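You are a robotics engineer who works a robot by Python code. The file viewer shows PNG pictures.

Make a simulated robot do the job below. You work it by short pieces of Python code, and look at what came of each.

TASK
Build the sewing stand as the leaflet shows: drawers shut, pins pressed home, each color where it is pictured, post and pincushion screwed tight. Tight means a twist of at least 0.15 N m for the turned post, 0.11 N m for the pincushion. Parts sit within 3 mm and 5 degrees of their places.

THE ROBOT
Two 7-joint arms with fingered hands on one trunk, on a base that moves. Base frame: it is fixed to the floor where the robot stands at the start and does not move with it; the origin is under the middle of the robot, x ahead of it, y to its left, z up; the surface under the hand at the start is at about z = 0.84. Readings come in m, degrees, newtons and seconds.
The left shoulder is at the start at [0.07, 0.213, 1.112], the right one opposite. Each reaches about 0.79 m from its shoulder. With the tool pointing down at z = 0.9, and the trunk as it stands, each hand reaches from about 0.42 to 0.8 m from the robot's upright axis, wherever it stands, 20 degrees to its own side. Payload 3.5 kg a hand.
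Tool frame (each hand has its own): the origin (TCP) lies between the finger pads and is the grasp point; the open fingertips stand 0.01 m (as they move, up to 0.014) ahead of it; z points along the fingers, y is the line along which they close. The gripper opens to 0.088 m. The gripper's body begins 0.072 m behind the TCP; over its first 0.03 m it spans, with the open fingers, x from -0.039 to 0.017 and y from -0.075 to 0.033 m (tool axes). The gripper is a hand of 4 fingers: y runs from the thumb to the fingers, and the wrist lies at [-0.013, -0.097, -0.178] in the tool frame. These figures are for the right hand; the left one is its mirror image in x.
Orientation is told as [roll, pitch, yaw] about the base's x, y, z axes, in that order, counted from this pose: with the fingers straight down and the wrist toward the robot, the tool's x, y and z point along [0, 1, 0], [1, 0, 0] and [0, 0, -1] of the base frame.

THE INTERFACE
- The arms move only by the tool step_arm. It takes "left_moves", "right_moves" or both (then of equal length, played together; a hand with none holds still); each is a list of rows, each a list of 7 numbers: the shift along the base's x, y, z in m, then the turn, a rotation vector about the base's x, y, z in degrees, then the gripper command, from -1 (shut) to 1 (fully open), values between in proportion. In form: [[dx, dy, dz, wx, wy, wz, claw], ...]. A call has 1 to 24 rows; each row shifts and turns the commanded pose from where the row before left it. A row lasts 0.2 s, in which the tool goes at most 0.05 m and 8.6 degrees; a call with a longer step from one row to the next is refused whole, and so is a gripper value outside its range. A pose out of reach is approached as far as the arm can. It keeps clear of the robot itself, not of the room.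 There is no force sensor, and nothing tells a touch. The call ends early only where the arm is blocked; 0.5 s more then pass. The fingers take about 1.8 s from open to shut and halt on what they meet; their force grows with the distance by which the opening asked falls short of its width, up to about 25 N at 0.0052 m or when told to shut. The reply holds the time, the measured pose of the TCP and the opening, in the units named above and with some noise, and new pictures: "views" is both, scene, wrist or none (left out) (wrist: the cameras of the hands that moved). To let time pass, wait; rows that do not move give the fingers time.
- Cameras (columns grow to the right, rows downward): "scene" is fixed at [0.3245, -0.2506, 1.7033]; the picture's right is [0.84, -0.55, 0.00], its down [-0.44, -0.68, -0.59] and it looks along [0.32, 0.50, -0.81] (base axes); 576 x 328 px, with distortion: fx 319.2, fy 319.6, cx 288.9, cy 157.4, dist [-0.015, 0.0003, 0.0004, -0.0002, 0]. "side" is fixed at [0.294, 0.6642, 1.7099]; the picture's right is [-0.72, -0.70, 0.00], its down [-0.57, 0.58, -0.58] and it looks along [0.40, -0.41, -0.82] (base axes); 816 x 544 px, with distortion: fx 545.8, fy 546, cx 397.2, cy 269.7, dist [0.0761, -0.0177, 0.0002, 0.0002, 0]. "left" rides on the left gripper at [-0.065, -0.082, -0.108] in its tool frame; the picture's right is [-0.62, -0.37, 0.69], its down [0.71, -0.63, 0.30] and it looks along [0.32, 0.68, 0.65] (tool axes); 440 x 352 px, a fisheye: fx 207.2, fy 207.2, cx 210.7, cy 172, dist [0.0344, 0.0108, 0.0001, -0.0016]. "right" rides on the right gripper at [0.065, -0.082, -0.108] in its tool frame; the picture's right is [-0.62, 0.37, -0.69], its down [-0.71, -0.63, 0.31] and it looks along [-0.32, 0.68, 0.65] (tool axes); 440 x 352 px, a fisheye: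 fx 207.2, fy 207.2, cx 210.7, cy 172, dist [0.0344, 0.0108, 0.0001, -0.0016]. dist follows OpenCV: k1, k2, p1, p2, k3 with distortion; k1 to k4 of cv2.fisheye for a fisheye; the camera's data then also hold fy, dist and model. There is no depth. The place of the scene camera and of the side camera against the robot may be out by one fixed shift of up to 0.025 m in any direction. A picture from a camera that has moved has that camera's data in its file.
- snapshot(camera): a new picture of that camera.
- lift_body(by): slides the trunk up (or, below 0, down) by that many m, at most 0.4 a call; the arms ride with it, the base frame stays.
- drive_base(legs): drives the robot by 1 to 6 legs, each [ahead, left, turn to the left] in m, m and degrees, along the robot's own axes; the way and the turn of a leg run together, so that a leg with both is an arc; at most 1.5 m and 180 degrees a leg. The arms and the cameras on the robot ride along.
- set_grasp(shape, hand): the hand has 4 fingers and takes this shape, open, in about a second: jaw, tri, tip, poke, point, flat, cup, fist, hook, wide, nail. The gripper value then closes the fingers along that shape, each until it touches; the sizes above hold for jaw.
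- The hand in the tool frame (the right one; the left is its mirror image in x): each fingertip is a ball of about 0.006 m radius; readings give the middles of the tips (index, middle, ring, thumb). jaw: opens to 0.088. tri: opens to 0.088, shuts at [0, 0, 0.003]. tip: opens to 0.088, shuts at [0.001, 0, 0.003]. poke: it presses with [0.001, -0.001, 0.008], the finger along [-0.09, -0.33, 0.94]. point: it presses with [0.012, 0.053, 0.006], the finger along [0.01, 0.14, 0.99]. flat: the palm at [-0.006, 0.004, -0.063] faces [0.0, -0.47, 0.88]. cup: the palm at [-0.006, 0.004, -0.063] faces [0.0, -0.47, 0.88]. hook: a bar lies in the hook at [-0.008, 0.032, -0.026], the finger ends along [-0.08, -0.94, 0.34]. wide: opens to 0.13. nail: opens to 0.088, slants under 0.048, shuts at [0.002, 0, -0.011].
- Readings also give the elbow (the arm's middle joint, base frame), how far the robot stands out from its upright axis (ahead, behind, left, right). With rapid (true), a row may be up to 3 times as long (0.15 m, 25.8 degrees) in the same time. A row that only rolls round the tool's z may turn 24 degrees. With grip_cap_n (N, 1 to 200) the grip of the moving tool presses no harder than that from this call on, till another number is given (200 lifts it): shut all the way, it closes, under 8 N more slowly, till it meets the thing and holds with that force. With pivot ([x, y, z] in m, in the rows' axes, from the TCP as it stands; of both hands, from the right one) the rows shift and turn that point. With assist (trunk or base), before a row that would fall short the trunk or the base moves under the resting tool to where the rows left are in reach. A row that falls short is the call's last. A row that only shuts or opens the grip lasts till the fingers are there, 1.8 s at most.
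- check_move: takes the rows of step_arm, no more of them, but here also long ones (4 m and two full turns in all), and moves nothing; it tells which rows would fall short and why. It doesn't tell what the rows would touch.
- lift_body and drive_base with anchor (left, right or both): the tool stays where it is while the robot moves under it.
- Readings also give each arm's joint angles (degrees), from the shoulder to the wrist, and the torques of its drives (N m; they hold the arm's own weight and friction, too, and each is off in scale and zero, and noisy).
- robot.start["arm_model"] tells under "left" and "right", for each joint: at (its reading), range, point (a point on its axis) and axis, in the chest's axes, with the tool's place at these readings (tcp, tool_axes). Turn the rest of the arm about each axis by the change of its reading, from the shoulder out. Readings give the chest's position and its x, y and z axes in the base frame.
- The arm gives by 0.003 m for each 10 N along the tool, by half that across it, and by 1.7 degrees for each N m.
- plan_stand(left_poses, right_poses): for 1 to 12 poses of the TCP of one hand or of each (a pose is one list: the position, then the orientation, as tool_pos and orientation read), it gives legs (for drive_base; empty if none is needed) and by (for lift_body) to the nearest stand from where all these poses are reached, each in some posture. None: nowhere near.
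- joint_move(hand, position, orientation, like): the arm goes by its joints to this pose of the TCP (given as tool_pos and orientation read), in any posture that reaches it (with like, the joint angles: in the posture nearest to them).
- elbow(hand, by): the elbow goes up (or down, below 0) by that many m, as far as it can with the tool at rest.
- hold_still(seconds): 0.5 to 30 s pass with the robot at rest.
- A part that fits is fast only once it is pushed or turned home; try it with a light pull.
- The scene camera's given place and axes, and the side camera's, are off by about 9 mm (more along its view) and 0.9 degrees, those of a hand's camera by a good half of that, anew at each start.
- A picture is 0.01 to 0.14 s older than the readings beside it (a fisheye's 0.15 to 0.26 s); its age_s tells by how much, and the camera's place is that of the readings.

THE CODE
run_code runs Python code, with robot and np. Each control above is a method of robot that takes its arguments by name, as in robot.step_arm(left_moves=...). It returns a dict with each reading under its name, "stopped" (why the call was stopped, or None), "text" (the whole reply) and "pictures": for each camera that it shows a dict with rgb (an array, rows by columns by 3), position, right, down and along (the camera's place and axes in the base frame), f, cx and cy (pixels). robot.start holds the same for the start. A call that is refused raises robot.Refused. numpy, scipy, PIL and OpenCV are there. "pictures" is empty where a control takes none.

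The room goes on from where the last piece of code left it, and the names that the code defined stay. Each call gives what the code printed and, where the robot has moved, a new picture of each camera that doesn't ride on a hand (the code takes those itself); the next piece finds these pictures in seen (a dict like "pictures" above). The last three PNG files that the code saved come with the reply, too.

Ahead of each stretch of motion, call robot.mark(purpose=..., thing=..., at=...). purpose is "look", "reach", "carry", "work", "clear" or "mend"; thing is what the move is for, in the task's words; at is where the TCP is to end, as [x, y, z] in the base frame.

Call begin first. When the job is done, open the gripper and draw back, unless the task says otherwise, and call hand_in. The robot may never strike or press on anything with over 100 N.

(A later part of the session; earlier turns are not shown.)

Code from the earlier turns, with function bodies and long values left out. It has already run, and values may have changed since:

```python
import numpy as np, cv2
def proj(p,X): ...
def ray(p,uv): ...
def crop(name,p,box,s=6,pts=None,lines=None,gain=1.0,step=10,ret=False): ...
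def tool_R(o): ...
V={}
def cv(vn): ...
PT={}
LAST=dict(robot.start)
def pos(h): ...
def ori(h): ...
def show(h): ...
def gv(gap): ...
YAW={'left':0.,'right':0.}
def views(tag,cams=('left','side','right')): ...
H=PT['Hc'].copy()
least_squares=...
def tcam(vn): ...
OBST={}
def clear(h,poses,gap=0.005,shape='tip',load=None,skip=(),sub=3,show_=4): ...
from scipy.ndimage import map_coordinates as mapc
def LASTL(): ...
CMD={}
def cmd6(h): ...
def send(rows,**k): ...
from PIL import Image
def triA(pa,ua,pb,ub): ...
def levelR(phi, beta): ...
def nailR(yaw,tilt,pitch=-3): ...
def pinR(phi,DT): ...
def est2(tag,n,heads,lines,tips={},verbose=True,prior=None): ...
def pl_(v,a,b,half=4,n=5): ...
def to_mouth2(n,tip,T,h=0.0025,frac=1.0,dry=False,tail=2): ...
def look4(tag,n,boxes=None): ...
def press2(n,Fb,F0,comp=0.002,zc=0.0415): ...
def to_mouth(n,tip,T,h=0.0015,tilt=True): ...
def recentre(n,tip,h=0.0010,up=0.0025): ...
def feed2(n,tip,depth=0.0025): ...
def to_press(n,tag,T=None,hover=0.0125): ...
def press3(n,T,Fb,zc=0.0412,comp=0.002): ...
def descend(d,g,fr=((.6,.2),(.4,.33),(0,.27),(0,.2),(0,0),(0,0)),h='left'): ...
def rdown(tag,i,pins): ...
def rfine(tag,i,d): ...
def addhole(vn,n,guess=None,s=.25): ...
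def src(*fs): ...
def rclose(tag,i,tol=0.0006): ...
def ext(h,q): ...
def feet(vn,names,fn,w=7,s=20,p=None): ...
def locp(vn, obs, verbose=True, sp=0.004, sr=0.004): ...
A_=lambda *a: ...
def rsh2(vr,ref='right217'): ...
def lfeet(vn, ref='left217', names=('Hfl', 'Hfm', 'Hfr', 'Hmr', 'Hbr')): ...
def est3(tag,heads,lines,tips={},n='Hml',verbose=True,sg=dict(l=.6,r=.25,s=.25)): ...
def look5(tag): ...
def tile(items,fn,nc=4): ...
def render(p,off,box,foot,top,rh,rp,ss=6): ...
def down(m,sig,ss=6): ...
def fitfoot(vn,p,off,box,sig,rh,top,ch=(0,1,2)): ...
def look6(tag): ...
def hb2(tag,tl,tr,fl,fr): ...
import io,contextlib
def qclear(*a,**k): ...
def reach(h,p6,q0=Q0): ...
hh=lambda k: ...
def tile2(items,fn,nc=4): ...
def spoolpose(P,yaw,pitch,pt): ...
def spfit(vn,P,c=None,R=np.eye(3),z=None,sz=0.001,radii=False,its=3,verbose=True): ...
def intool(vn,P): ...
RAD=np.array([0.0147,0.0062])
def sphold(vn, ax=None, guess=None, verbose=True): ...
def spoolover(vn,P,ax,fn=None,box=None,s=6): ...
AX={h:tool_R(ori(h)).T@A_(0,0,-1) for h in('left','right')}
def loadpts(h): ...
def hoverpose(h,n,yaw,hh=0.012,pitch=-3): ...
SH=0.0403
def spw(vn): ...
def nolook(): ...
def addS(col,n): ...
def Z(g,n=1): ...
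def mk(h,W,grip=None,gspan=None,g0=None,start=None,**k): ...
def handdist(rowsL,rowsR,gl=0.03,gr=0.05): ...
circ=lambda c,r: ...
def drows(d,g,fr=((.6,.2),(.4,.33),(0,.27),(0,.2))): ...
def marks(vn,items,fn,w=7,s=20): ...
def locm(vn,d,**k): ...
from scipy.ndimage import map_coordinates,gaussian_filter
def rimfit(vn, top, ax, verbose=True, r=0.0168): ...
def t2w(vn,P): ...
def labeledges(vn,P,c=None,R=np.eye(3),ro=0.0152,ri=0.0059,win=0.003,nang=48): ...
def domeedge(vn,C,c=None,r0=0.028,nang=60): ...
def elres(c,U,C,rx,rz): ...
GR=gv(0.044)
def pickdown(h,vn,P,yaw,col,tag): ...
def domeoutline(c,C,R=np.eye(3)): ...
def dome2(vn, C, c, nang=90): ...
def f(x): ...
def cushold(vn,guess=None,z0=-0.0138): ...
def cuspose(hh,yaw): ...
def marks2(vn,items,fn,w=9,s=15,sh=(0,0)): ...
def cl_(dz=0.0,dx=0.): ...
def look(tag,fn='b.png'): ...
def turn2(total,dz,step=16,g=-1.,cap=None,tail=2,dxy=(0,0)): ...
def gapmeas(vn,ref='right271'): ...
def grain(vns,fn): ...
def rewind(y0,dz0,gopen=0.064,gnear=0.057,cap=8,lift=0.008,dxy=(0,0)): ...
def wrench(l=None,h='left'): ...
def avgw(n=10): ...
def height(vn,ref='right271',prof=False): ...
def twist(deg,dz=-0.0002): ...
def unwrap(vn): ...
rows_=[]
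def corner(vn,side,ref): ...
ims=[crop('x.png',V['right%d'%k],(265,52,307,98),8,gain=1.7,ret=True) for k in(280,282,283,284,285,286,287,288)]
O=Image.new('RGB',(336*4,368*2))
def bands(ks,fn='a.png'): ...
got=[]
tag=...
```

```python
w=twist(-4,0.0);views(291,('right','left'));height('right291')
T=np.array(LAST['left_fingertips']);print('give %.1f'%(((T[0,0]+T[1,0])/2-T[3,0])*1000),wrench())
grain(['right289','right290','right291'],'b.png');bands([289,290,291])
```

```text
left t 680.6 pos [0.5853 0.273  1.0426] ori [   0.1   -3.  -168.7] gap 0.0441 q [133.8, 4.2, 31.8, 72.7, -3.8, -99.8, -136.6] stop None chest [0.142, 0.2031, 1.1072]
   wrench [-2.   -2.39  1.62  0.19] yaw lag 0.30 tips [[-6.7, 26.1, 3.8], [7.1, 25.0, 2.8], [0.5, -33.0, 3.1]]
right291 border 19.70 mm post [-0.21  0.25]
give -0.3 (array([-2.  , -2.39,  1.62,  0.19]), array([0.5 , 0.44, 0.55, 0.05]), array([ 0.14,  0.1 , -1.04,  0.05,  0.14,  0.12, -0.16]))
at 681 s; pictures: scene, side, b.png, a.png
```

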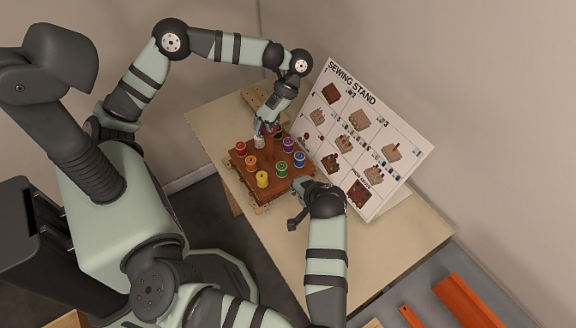

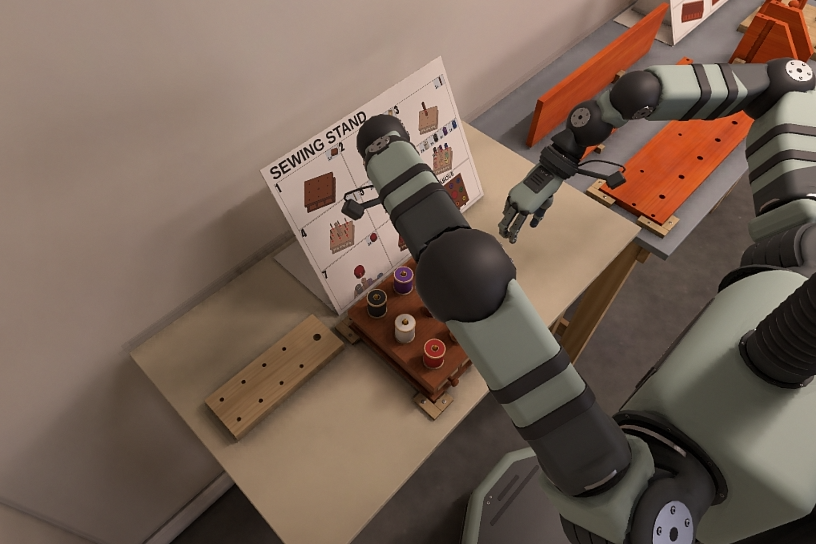

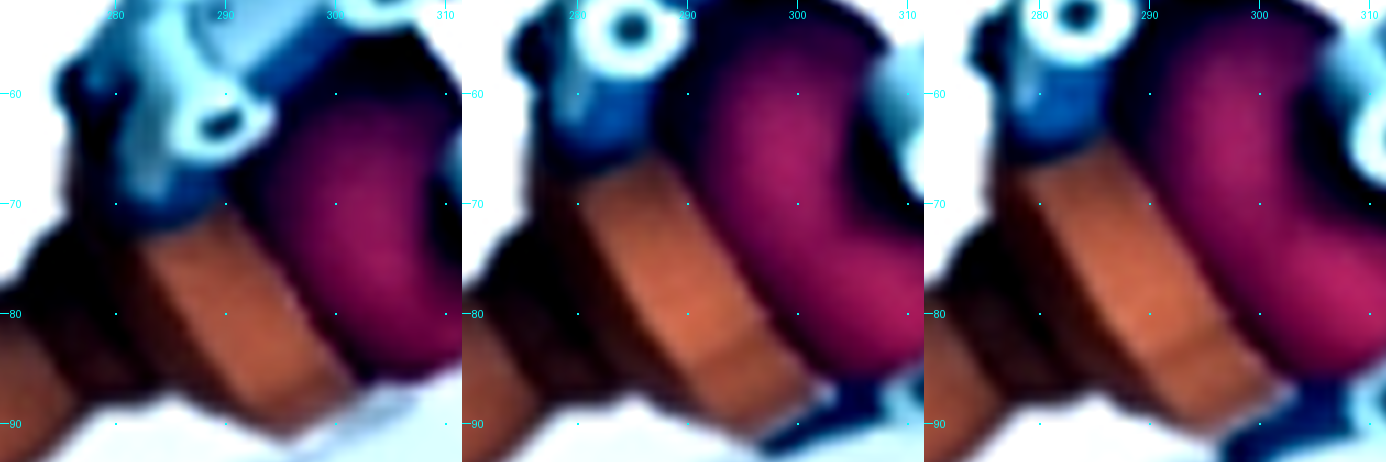

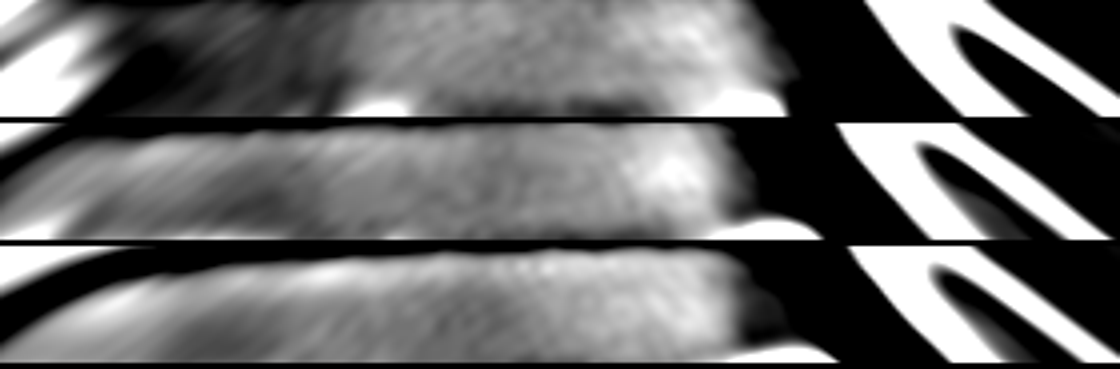

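```python
CMD['left']=(pos('left')+[-0.002,-0.001,0],tool_R(ori('left')))
c=cmd6('left');print(c,YAW['left']);c[5]=YAW['left']
up=c.copy();up[2]+=0.065
endL=A_(0.55,0.47,1.09,0,-3,-90)
OBST['cushion']=(H[:2],0.0275,H[2]+0.123+0.053)
rL,pL=mk('left',[up,[0.575,0.36,1.112,0,-3,-135],endL],grip=1.0,gspan=(1,2.5),g0=gv(0.068),start=c,rad=[0.012,0.05])
clear('left',pL[3:],gap=0.07,shape='tri')
endR=A_(0.545,0.01,0.985,0,-3,80)
rR,pR=mk('right',[endR],grip=1.0,g0=GR);clear('right',pR,gap=0.088,shape='tri')
print(len(rL),[np.round(r[:6],3).tolist() for r in rL[:4]]);print(robot.check_move(left_moves=rL,right_moves=rR+Z(1.0,len(rL)-len(rR)))['text'][:60])
```

```text
[   0.5833    0.272     1.0426    0.1      -3.     -168.7   ] -169
clear [('cushion', 23, 0.0, [0.0, -0.041, 0.002]), ('stud', 70, 0.0, [0.0, -0.041, 0.002]), ('post', 76, 0.0, [0.0, -0.041, 0.002]), ('Pfl', 148, 7.0, [-0.007, 0.041, 0.003])]
clear [('Sgreen', 70, 0.0, [-0.008, 0.055, -0.01]), ('Syellow', 76, 0.0, [0.007, 0.054, -0.007]), ('stand', 77, 0.0, [0.007, 0.05, 0.003]), ('Pmr', 78, 0.0, [-0.008, 0.055, -0.01])]
14 [[0.0, 0.0, 0.009, 0.0, 0.0, 0.0], [0.0, 0.0, 0.028, 0.0, 0.0, 0.0], [-0.001, 0.008, 0.028, 0.009, 0.002, 3.278], [-0.002, 0.02, 0.001, 0.021, 0.007, 7.571]]
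every row is in reach
left fingertips at the last pose, as n
at 681 s; pictures: scene, side
```

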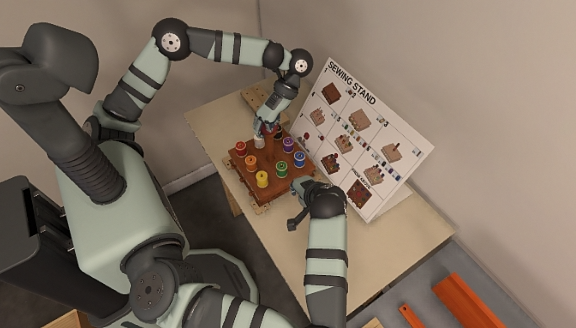

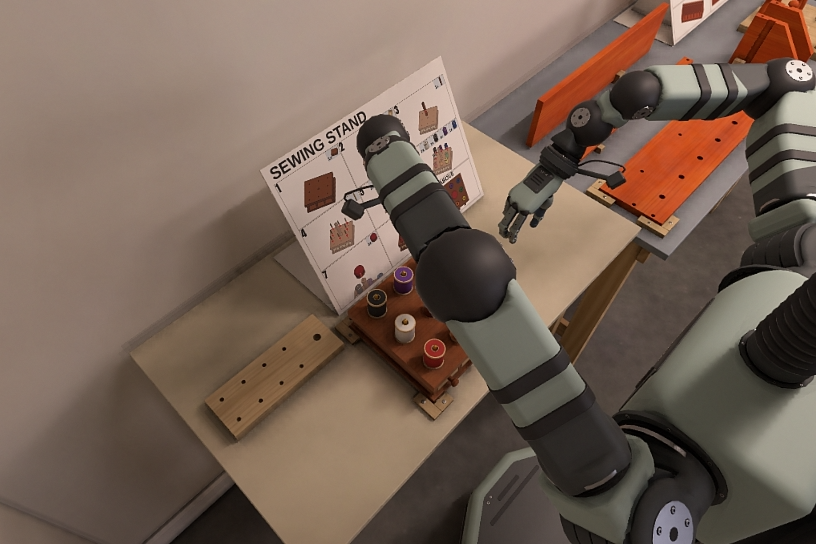

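```python
robot.mark(purpose='clear',thing='pincushion and sewing stand',at=[float(v) for v in endL[:3]])
send({'left':Z(gv(0.068),2)});show('left')
send({'left':rL+Z(1.0,2),'right':Z(GR,3)+rR});YAW['left']=-90;show('left');show('right')
views(292,('left','right','side','scene'))
Image.fromarray(V['right292']['rgb']).resize((1100,880),Image.LANCZOS).save('a.png')
Image.fromarray(V['left292']['rgb']).resize((1100,880),Image.LANCZOS).save('b.png')
crop('c.png',V['side292'],(320,215,540,425),5,gain=1.3)
```

```text
left t 682.5 pos [0.5859 0.2729 1.0425] ori [   0.1   -3.1 -169. ] gap 0.0699 q [133.9, 4.1, 31.7, 72.7, -3.8, -99.8, -136.7] stop None chest [0.142, 0.2033, 1.1064]
left t 686.6 pos [0.5511 0.4709 1.0906] ori [  0.   -3.3 -89.9] gap 0.0837 q [168.0, 48.2, 17.1, 100.8, 28.8, -69.8, -109.2] stop None chest [0.1408, 0.2045, 1.1083]
right t 686.6 pos [0.5471 0.0095 0.986 ] ori [-0.1 -3.4 79.8] gap 0.0876 q [116.3, 67.6, 81.5, 117.2, 59.2, -32.9, -105.0] stop None chest [0.1408, 0.2045, 1.1083]
at 687 s; pictures: scene, side, a.png, b.png, c.png
```

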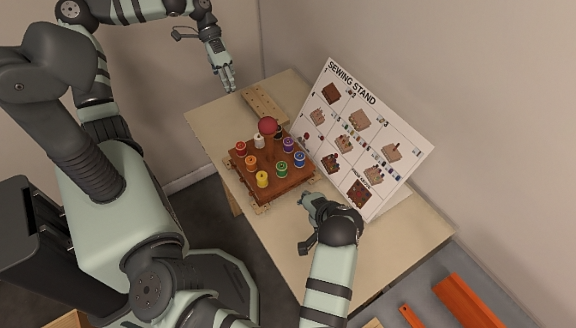

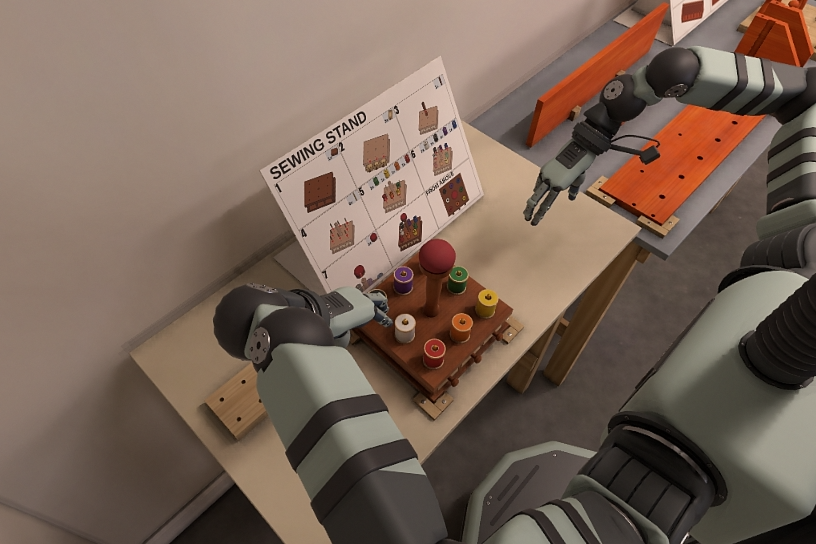

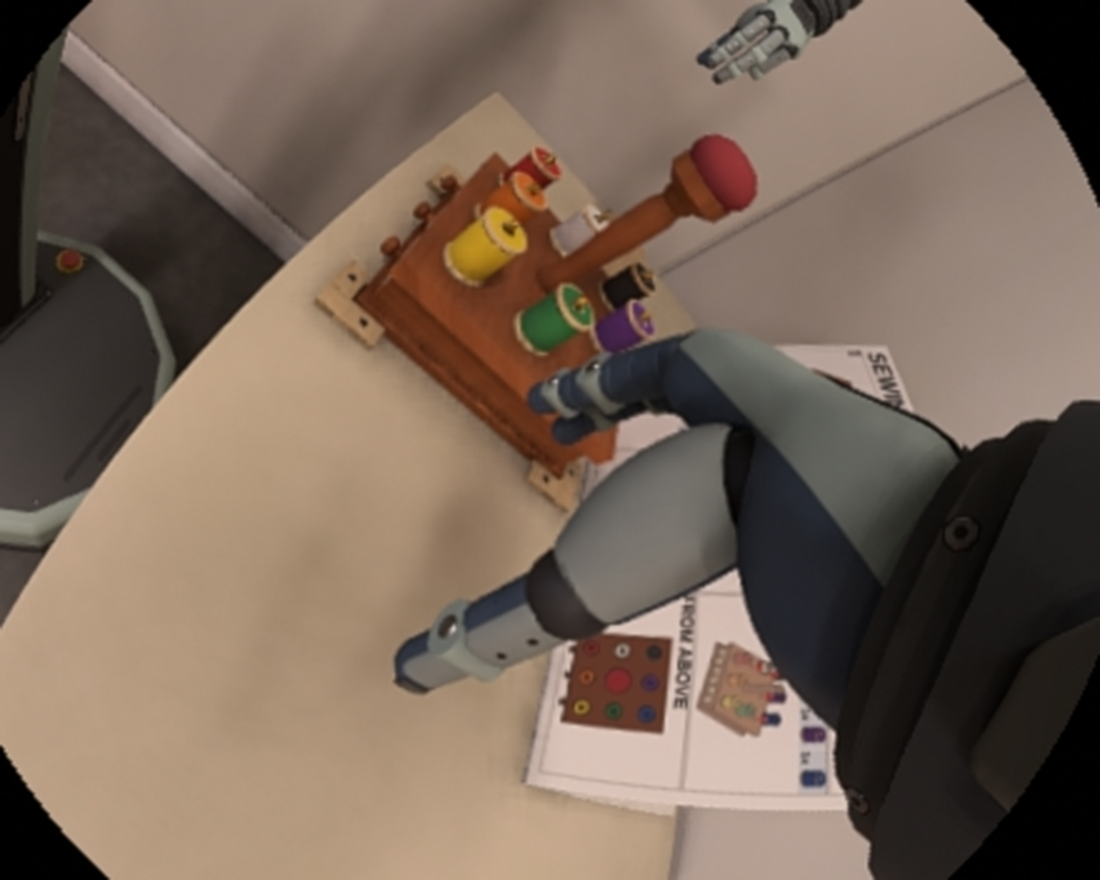

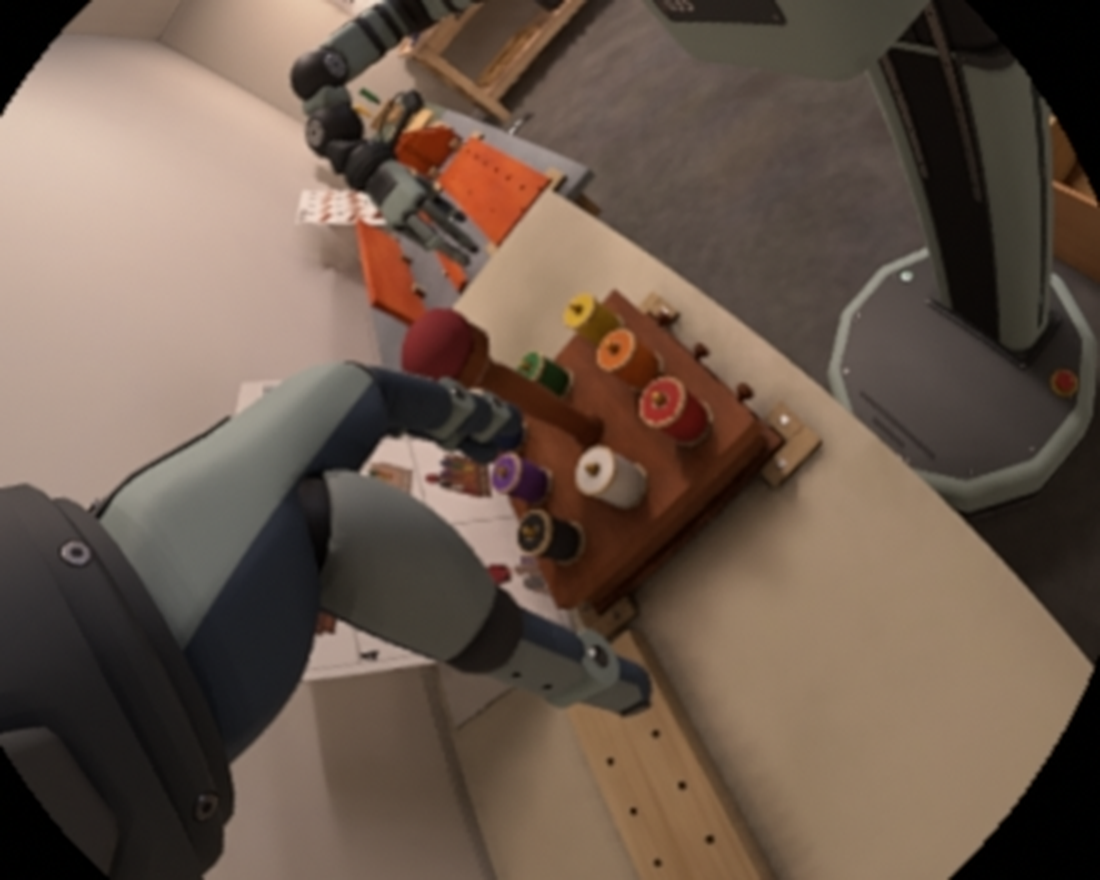

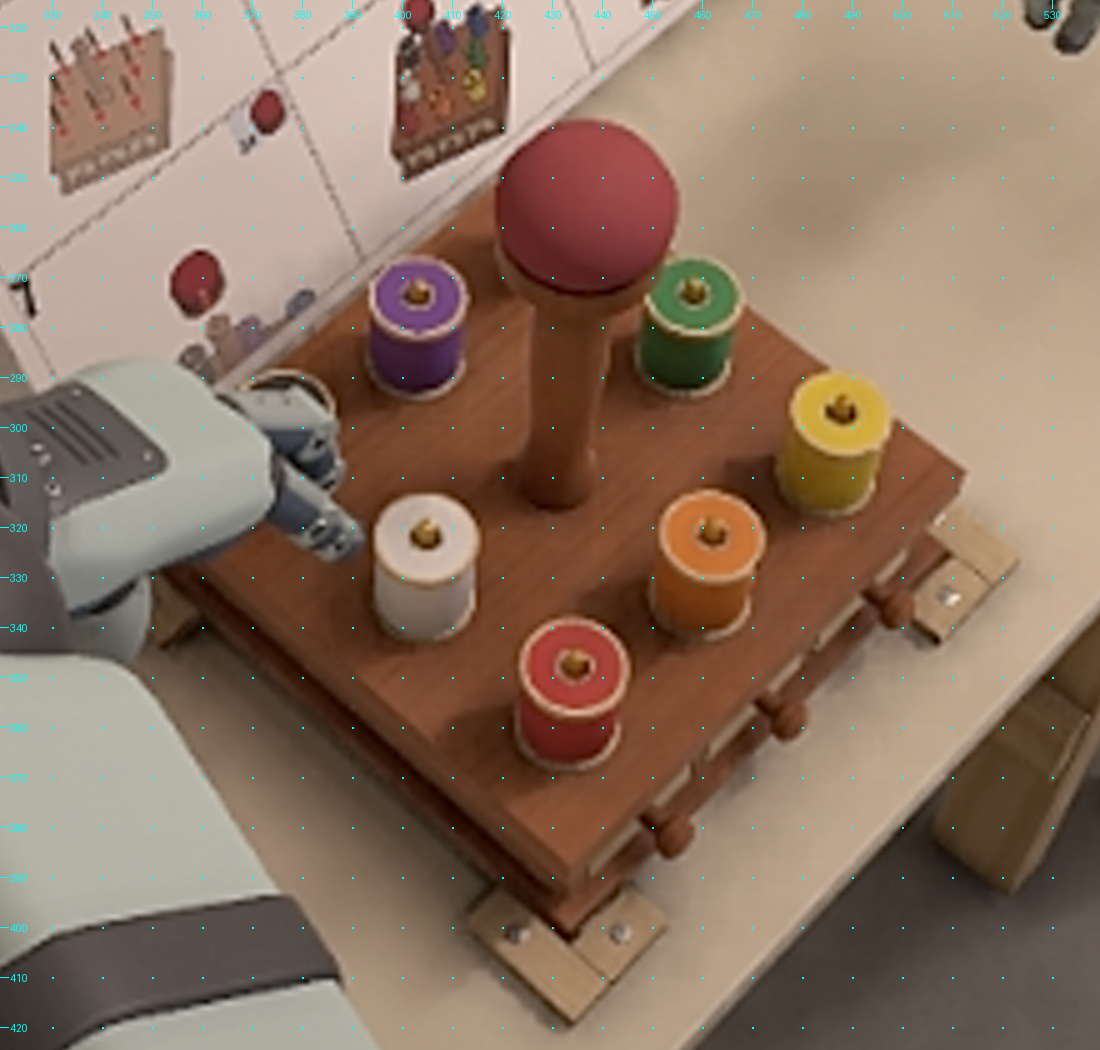

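```python
sides=[k for k in V if k.startswith('side')];print(len(sides),sides[:6],sides[-3:])
G=lambda vn:cv2.cvtColor(V[vn]['rgb'],cv2.COLOR_RGB2GRAY).astype(np.float32)
def trk(a_,b_,box):
    x0,y0,x1,y1=box;M=np.eye(2,3,dtype=np.float32);M[:,2]=x0,y0
    try: cc,M=cv2.findTransformECC(G(a_)[y0:y1,x0:x1],G(b_),M,cv2.MOTION_TRANSLATION,(3,60,1e-5),None,1)
    except cv2.error: return None
    return (M[:,2]-[x0,y0]).round(2).tolist() if cc>0.9 else None
for vn in sides[::max(1,len(sides)//14)]:
    print(vn,[trk('side292',vn,b) for b in((448,375,462,389),(470,352,484,366),(492,329,505,342),(425,384,441,402))])
cols=dict(Hfl='red',Hfm='orange',Hfr='yellow',Hml='white',Hmr='green',Hbl='black',Hbm='purple',Hbr='blue')
p=cv('left270')
for n,cname in cols.items():
    P0=PT[n]+[0,0,SH];u=proj(p,P0)[0]
    P1,ob=None,None
    with contextlib.redirect_stdout(io.StringIO()):
        try:
            obs=[]
            for vn in('left270','right267','right261','left252','right242','left246'):
                uu=proj(cv(vn),P0)[0]
                if not(20<uu[0]<420 and 20<uu[1]<332): continue
                if vn=='right267' and n=='Hbr' or vn=='right261' and n in('Hbr','Hbm') or vn=='left252' and n in('Hbr','Hbm','Hbl','Hml') or vn=='right242' and n not in('Hfr','Hmr') or vn=='left246' and n not in('Hfr','Hmr','Hfm'): continue
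                e=[o[0] for o in labeledges(vn,P0,cv(vn),np.eye(3),RAD[0],RAD[1]) if o[1]==RAD[0]]
                if len(e)>20: obs.append((vn,np.array([ray(cv(vn),x) for x in e])))
        except Exception as ex: obs=[]
    if obs:
        def f(x): return np.concatenate([(np.linalg.norm(cv(vn)['position']+D*((x[2]-cv(vn)['position'][2])/D[:,2])[:,None]-x,axis=1)-RAD[0])/0.0004 for vn,D in obs])
        s=least_squares(f,P0,x_scale=.001,loss='cauchy');print(cname,[o[0] for o in obs],((s.x-P0)*1000).round(1))
```

```text
120 ['side0', 'side1', 'side2', 'side5', 'side6', 'side7'] ['side270', 'side270b', 'side292']
side0 [None, None, None, [0.25, 0.45]]
side10 [None, None, None, [-0.05, 0.18]]
side18 [None, None, [-0.07, 0.18], [-0.06, 0.16]]
side28 [None, [-0.14, 0.32], [-0.15, 0.21], None]
side37 [[-0.32, 0.52], [-0.13, 0.35], [-0.13, 0.22], [0.02, 0.2]]
side45 [[0.22, -1.03], None, None, [-0.17, -0.28]]
side54 [[0.1, -0.11], [0.12, -0.1], [0.0, -0.01], [0.09, -0.09]]
side99 [[0.07, -0.08], [0.07, -0.08], [0.06, 0.01], [0.05, -0.08]]
side113 [[0.09, -0.07], [0.14, -0.02], [0.06, 0.0], [0.03, -0.07]]
side129 [None, [0.14, -0.06], [0.07, 0.01], None]
side141 [[0.06, -0.05], [0.09, -0.01], [0.07, -0.02], [0.02, -0.08]]
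side207 [[0.05, 0.02], [0.08, 0.05], [0.01, 0.01], [-0.01, -0.04]]
side223 [[0.09, 0.02], [0.37, -0.06], [0.04, 0.07], None]
side242 [[0.09, 0.0], [0.1, 0.04], [0.07, 0.06], None]
side261 [[0.04, 0.06], [0.1, 0.05], [0.09, 0.09], [-0.05, -0.08]]
red ['left270', 'left252'] [0.8 1.1 1.2]
orange ['left270', 'left252', 'left246'] [0.8 1.1 1.2]
yellow ['left270', 'left252', 'right242', 'left246'] [0.4 1.1 1.5]
white ['right267', 'right261'] [0.1 1.3 0.6]
green ['left270', 'right267', 'right261', 'left252', 'right242', 'left246'] [ 0.2 -0.7  2. ]
black ['left270', 'right261'] [ 1.3 -0.2  0.1]
purple ['left270', 'right267'] [0.9 0.1 1. ]
blue ['left270'] [ 1.   2.2 -4.7]
at 687 s; pictures: none, as the robot has not moved
```

Request:
hand_in()

```text
Handed in.
```

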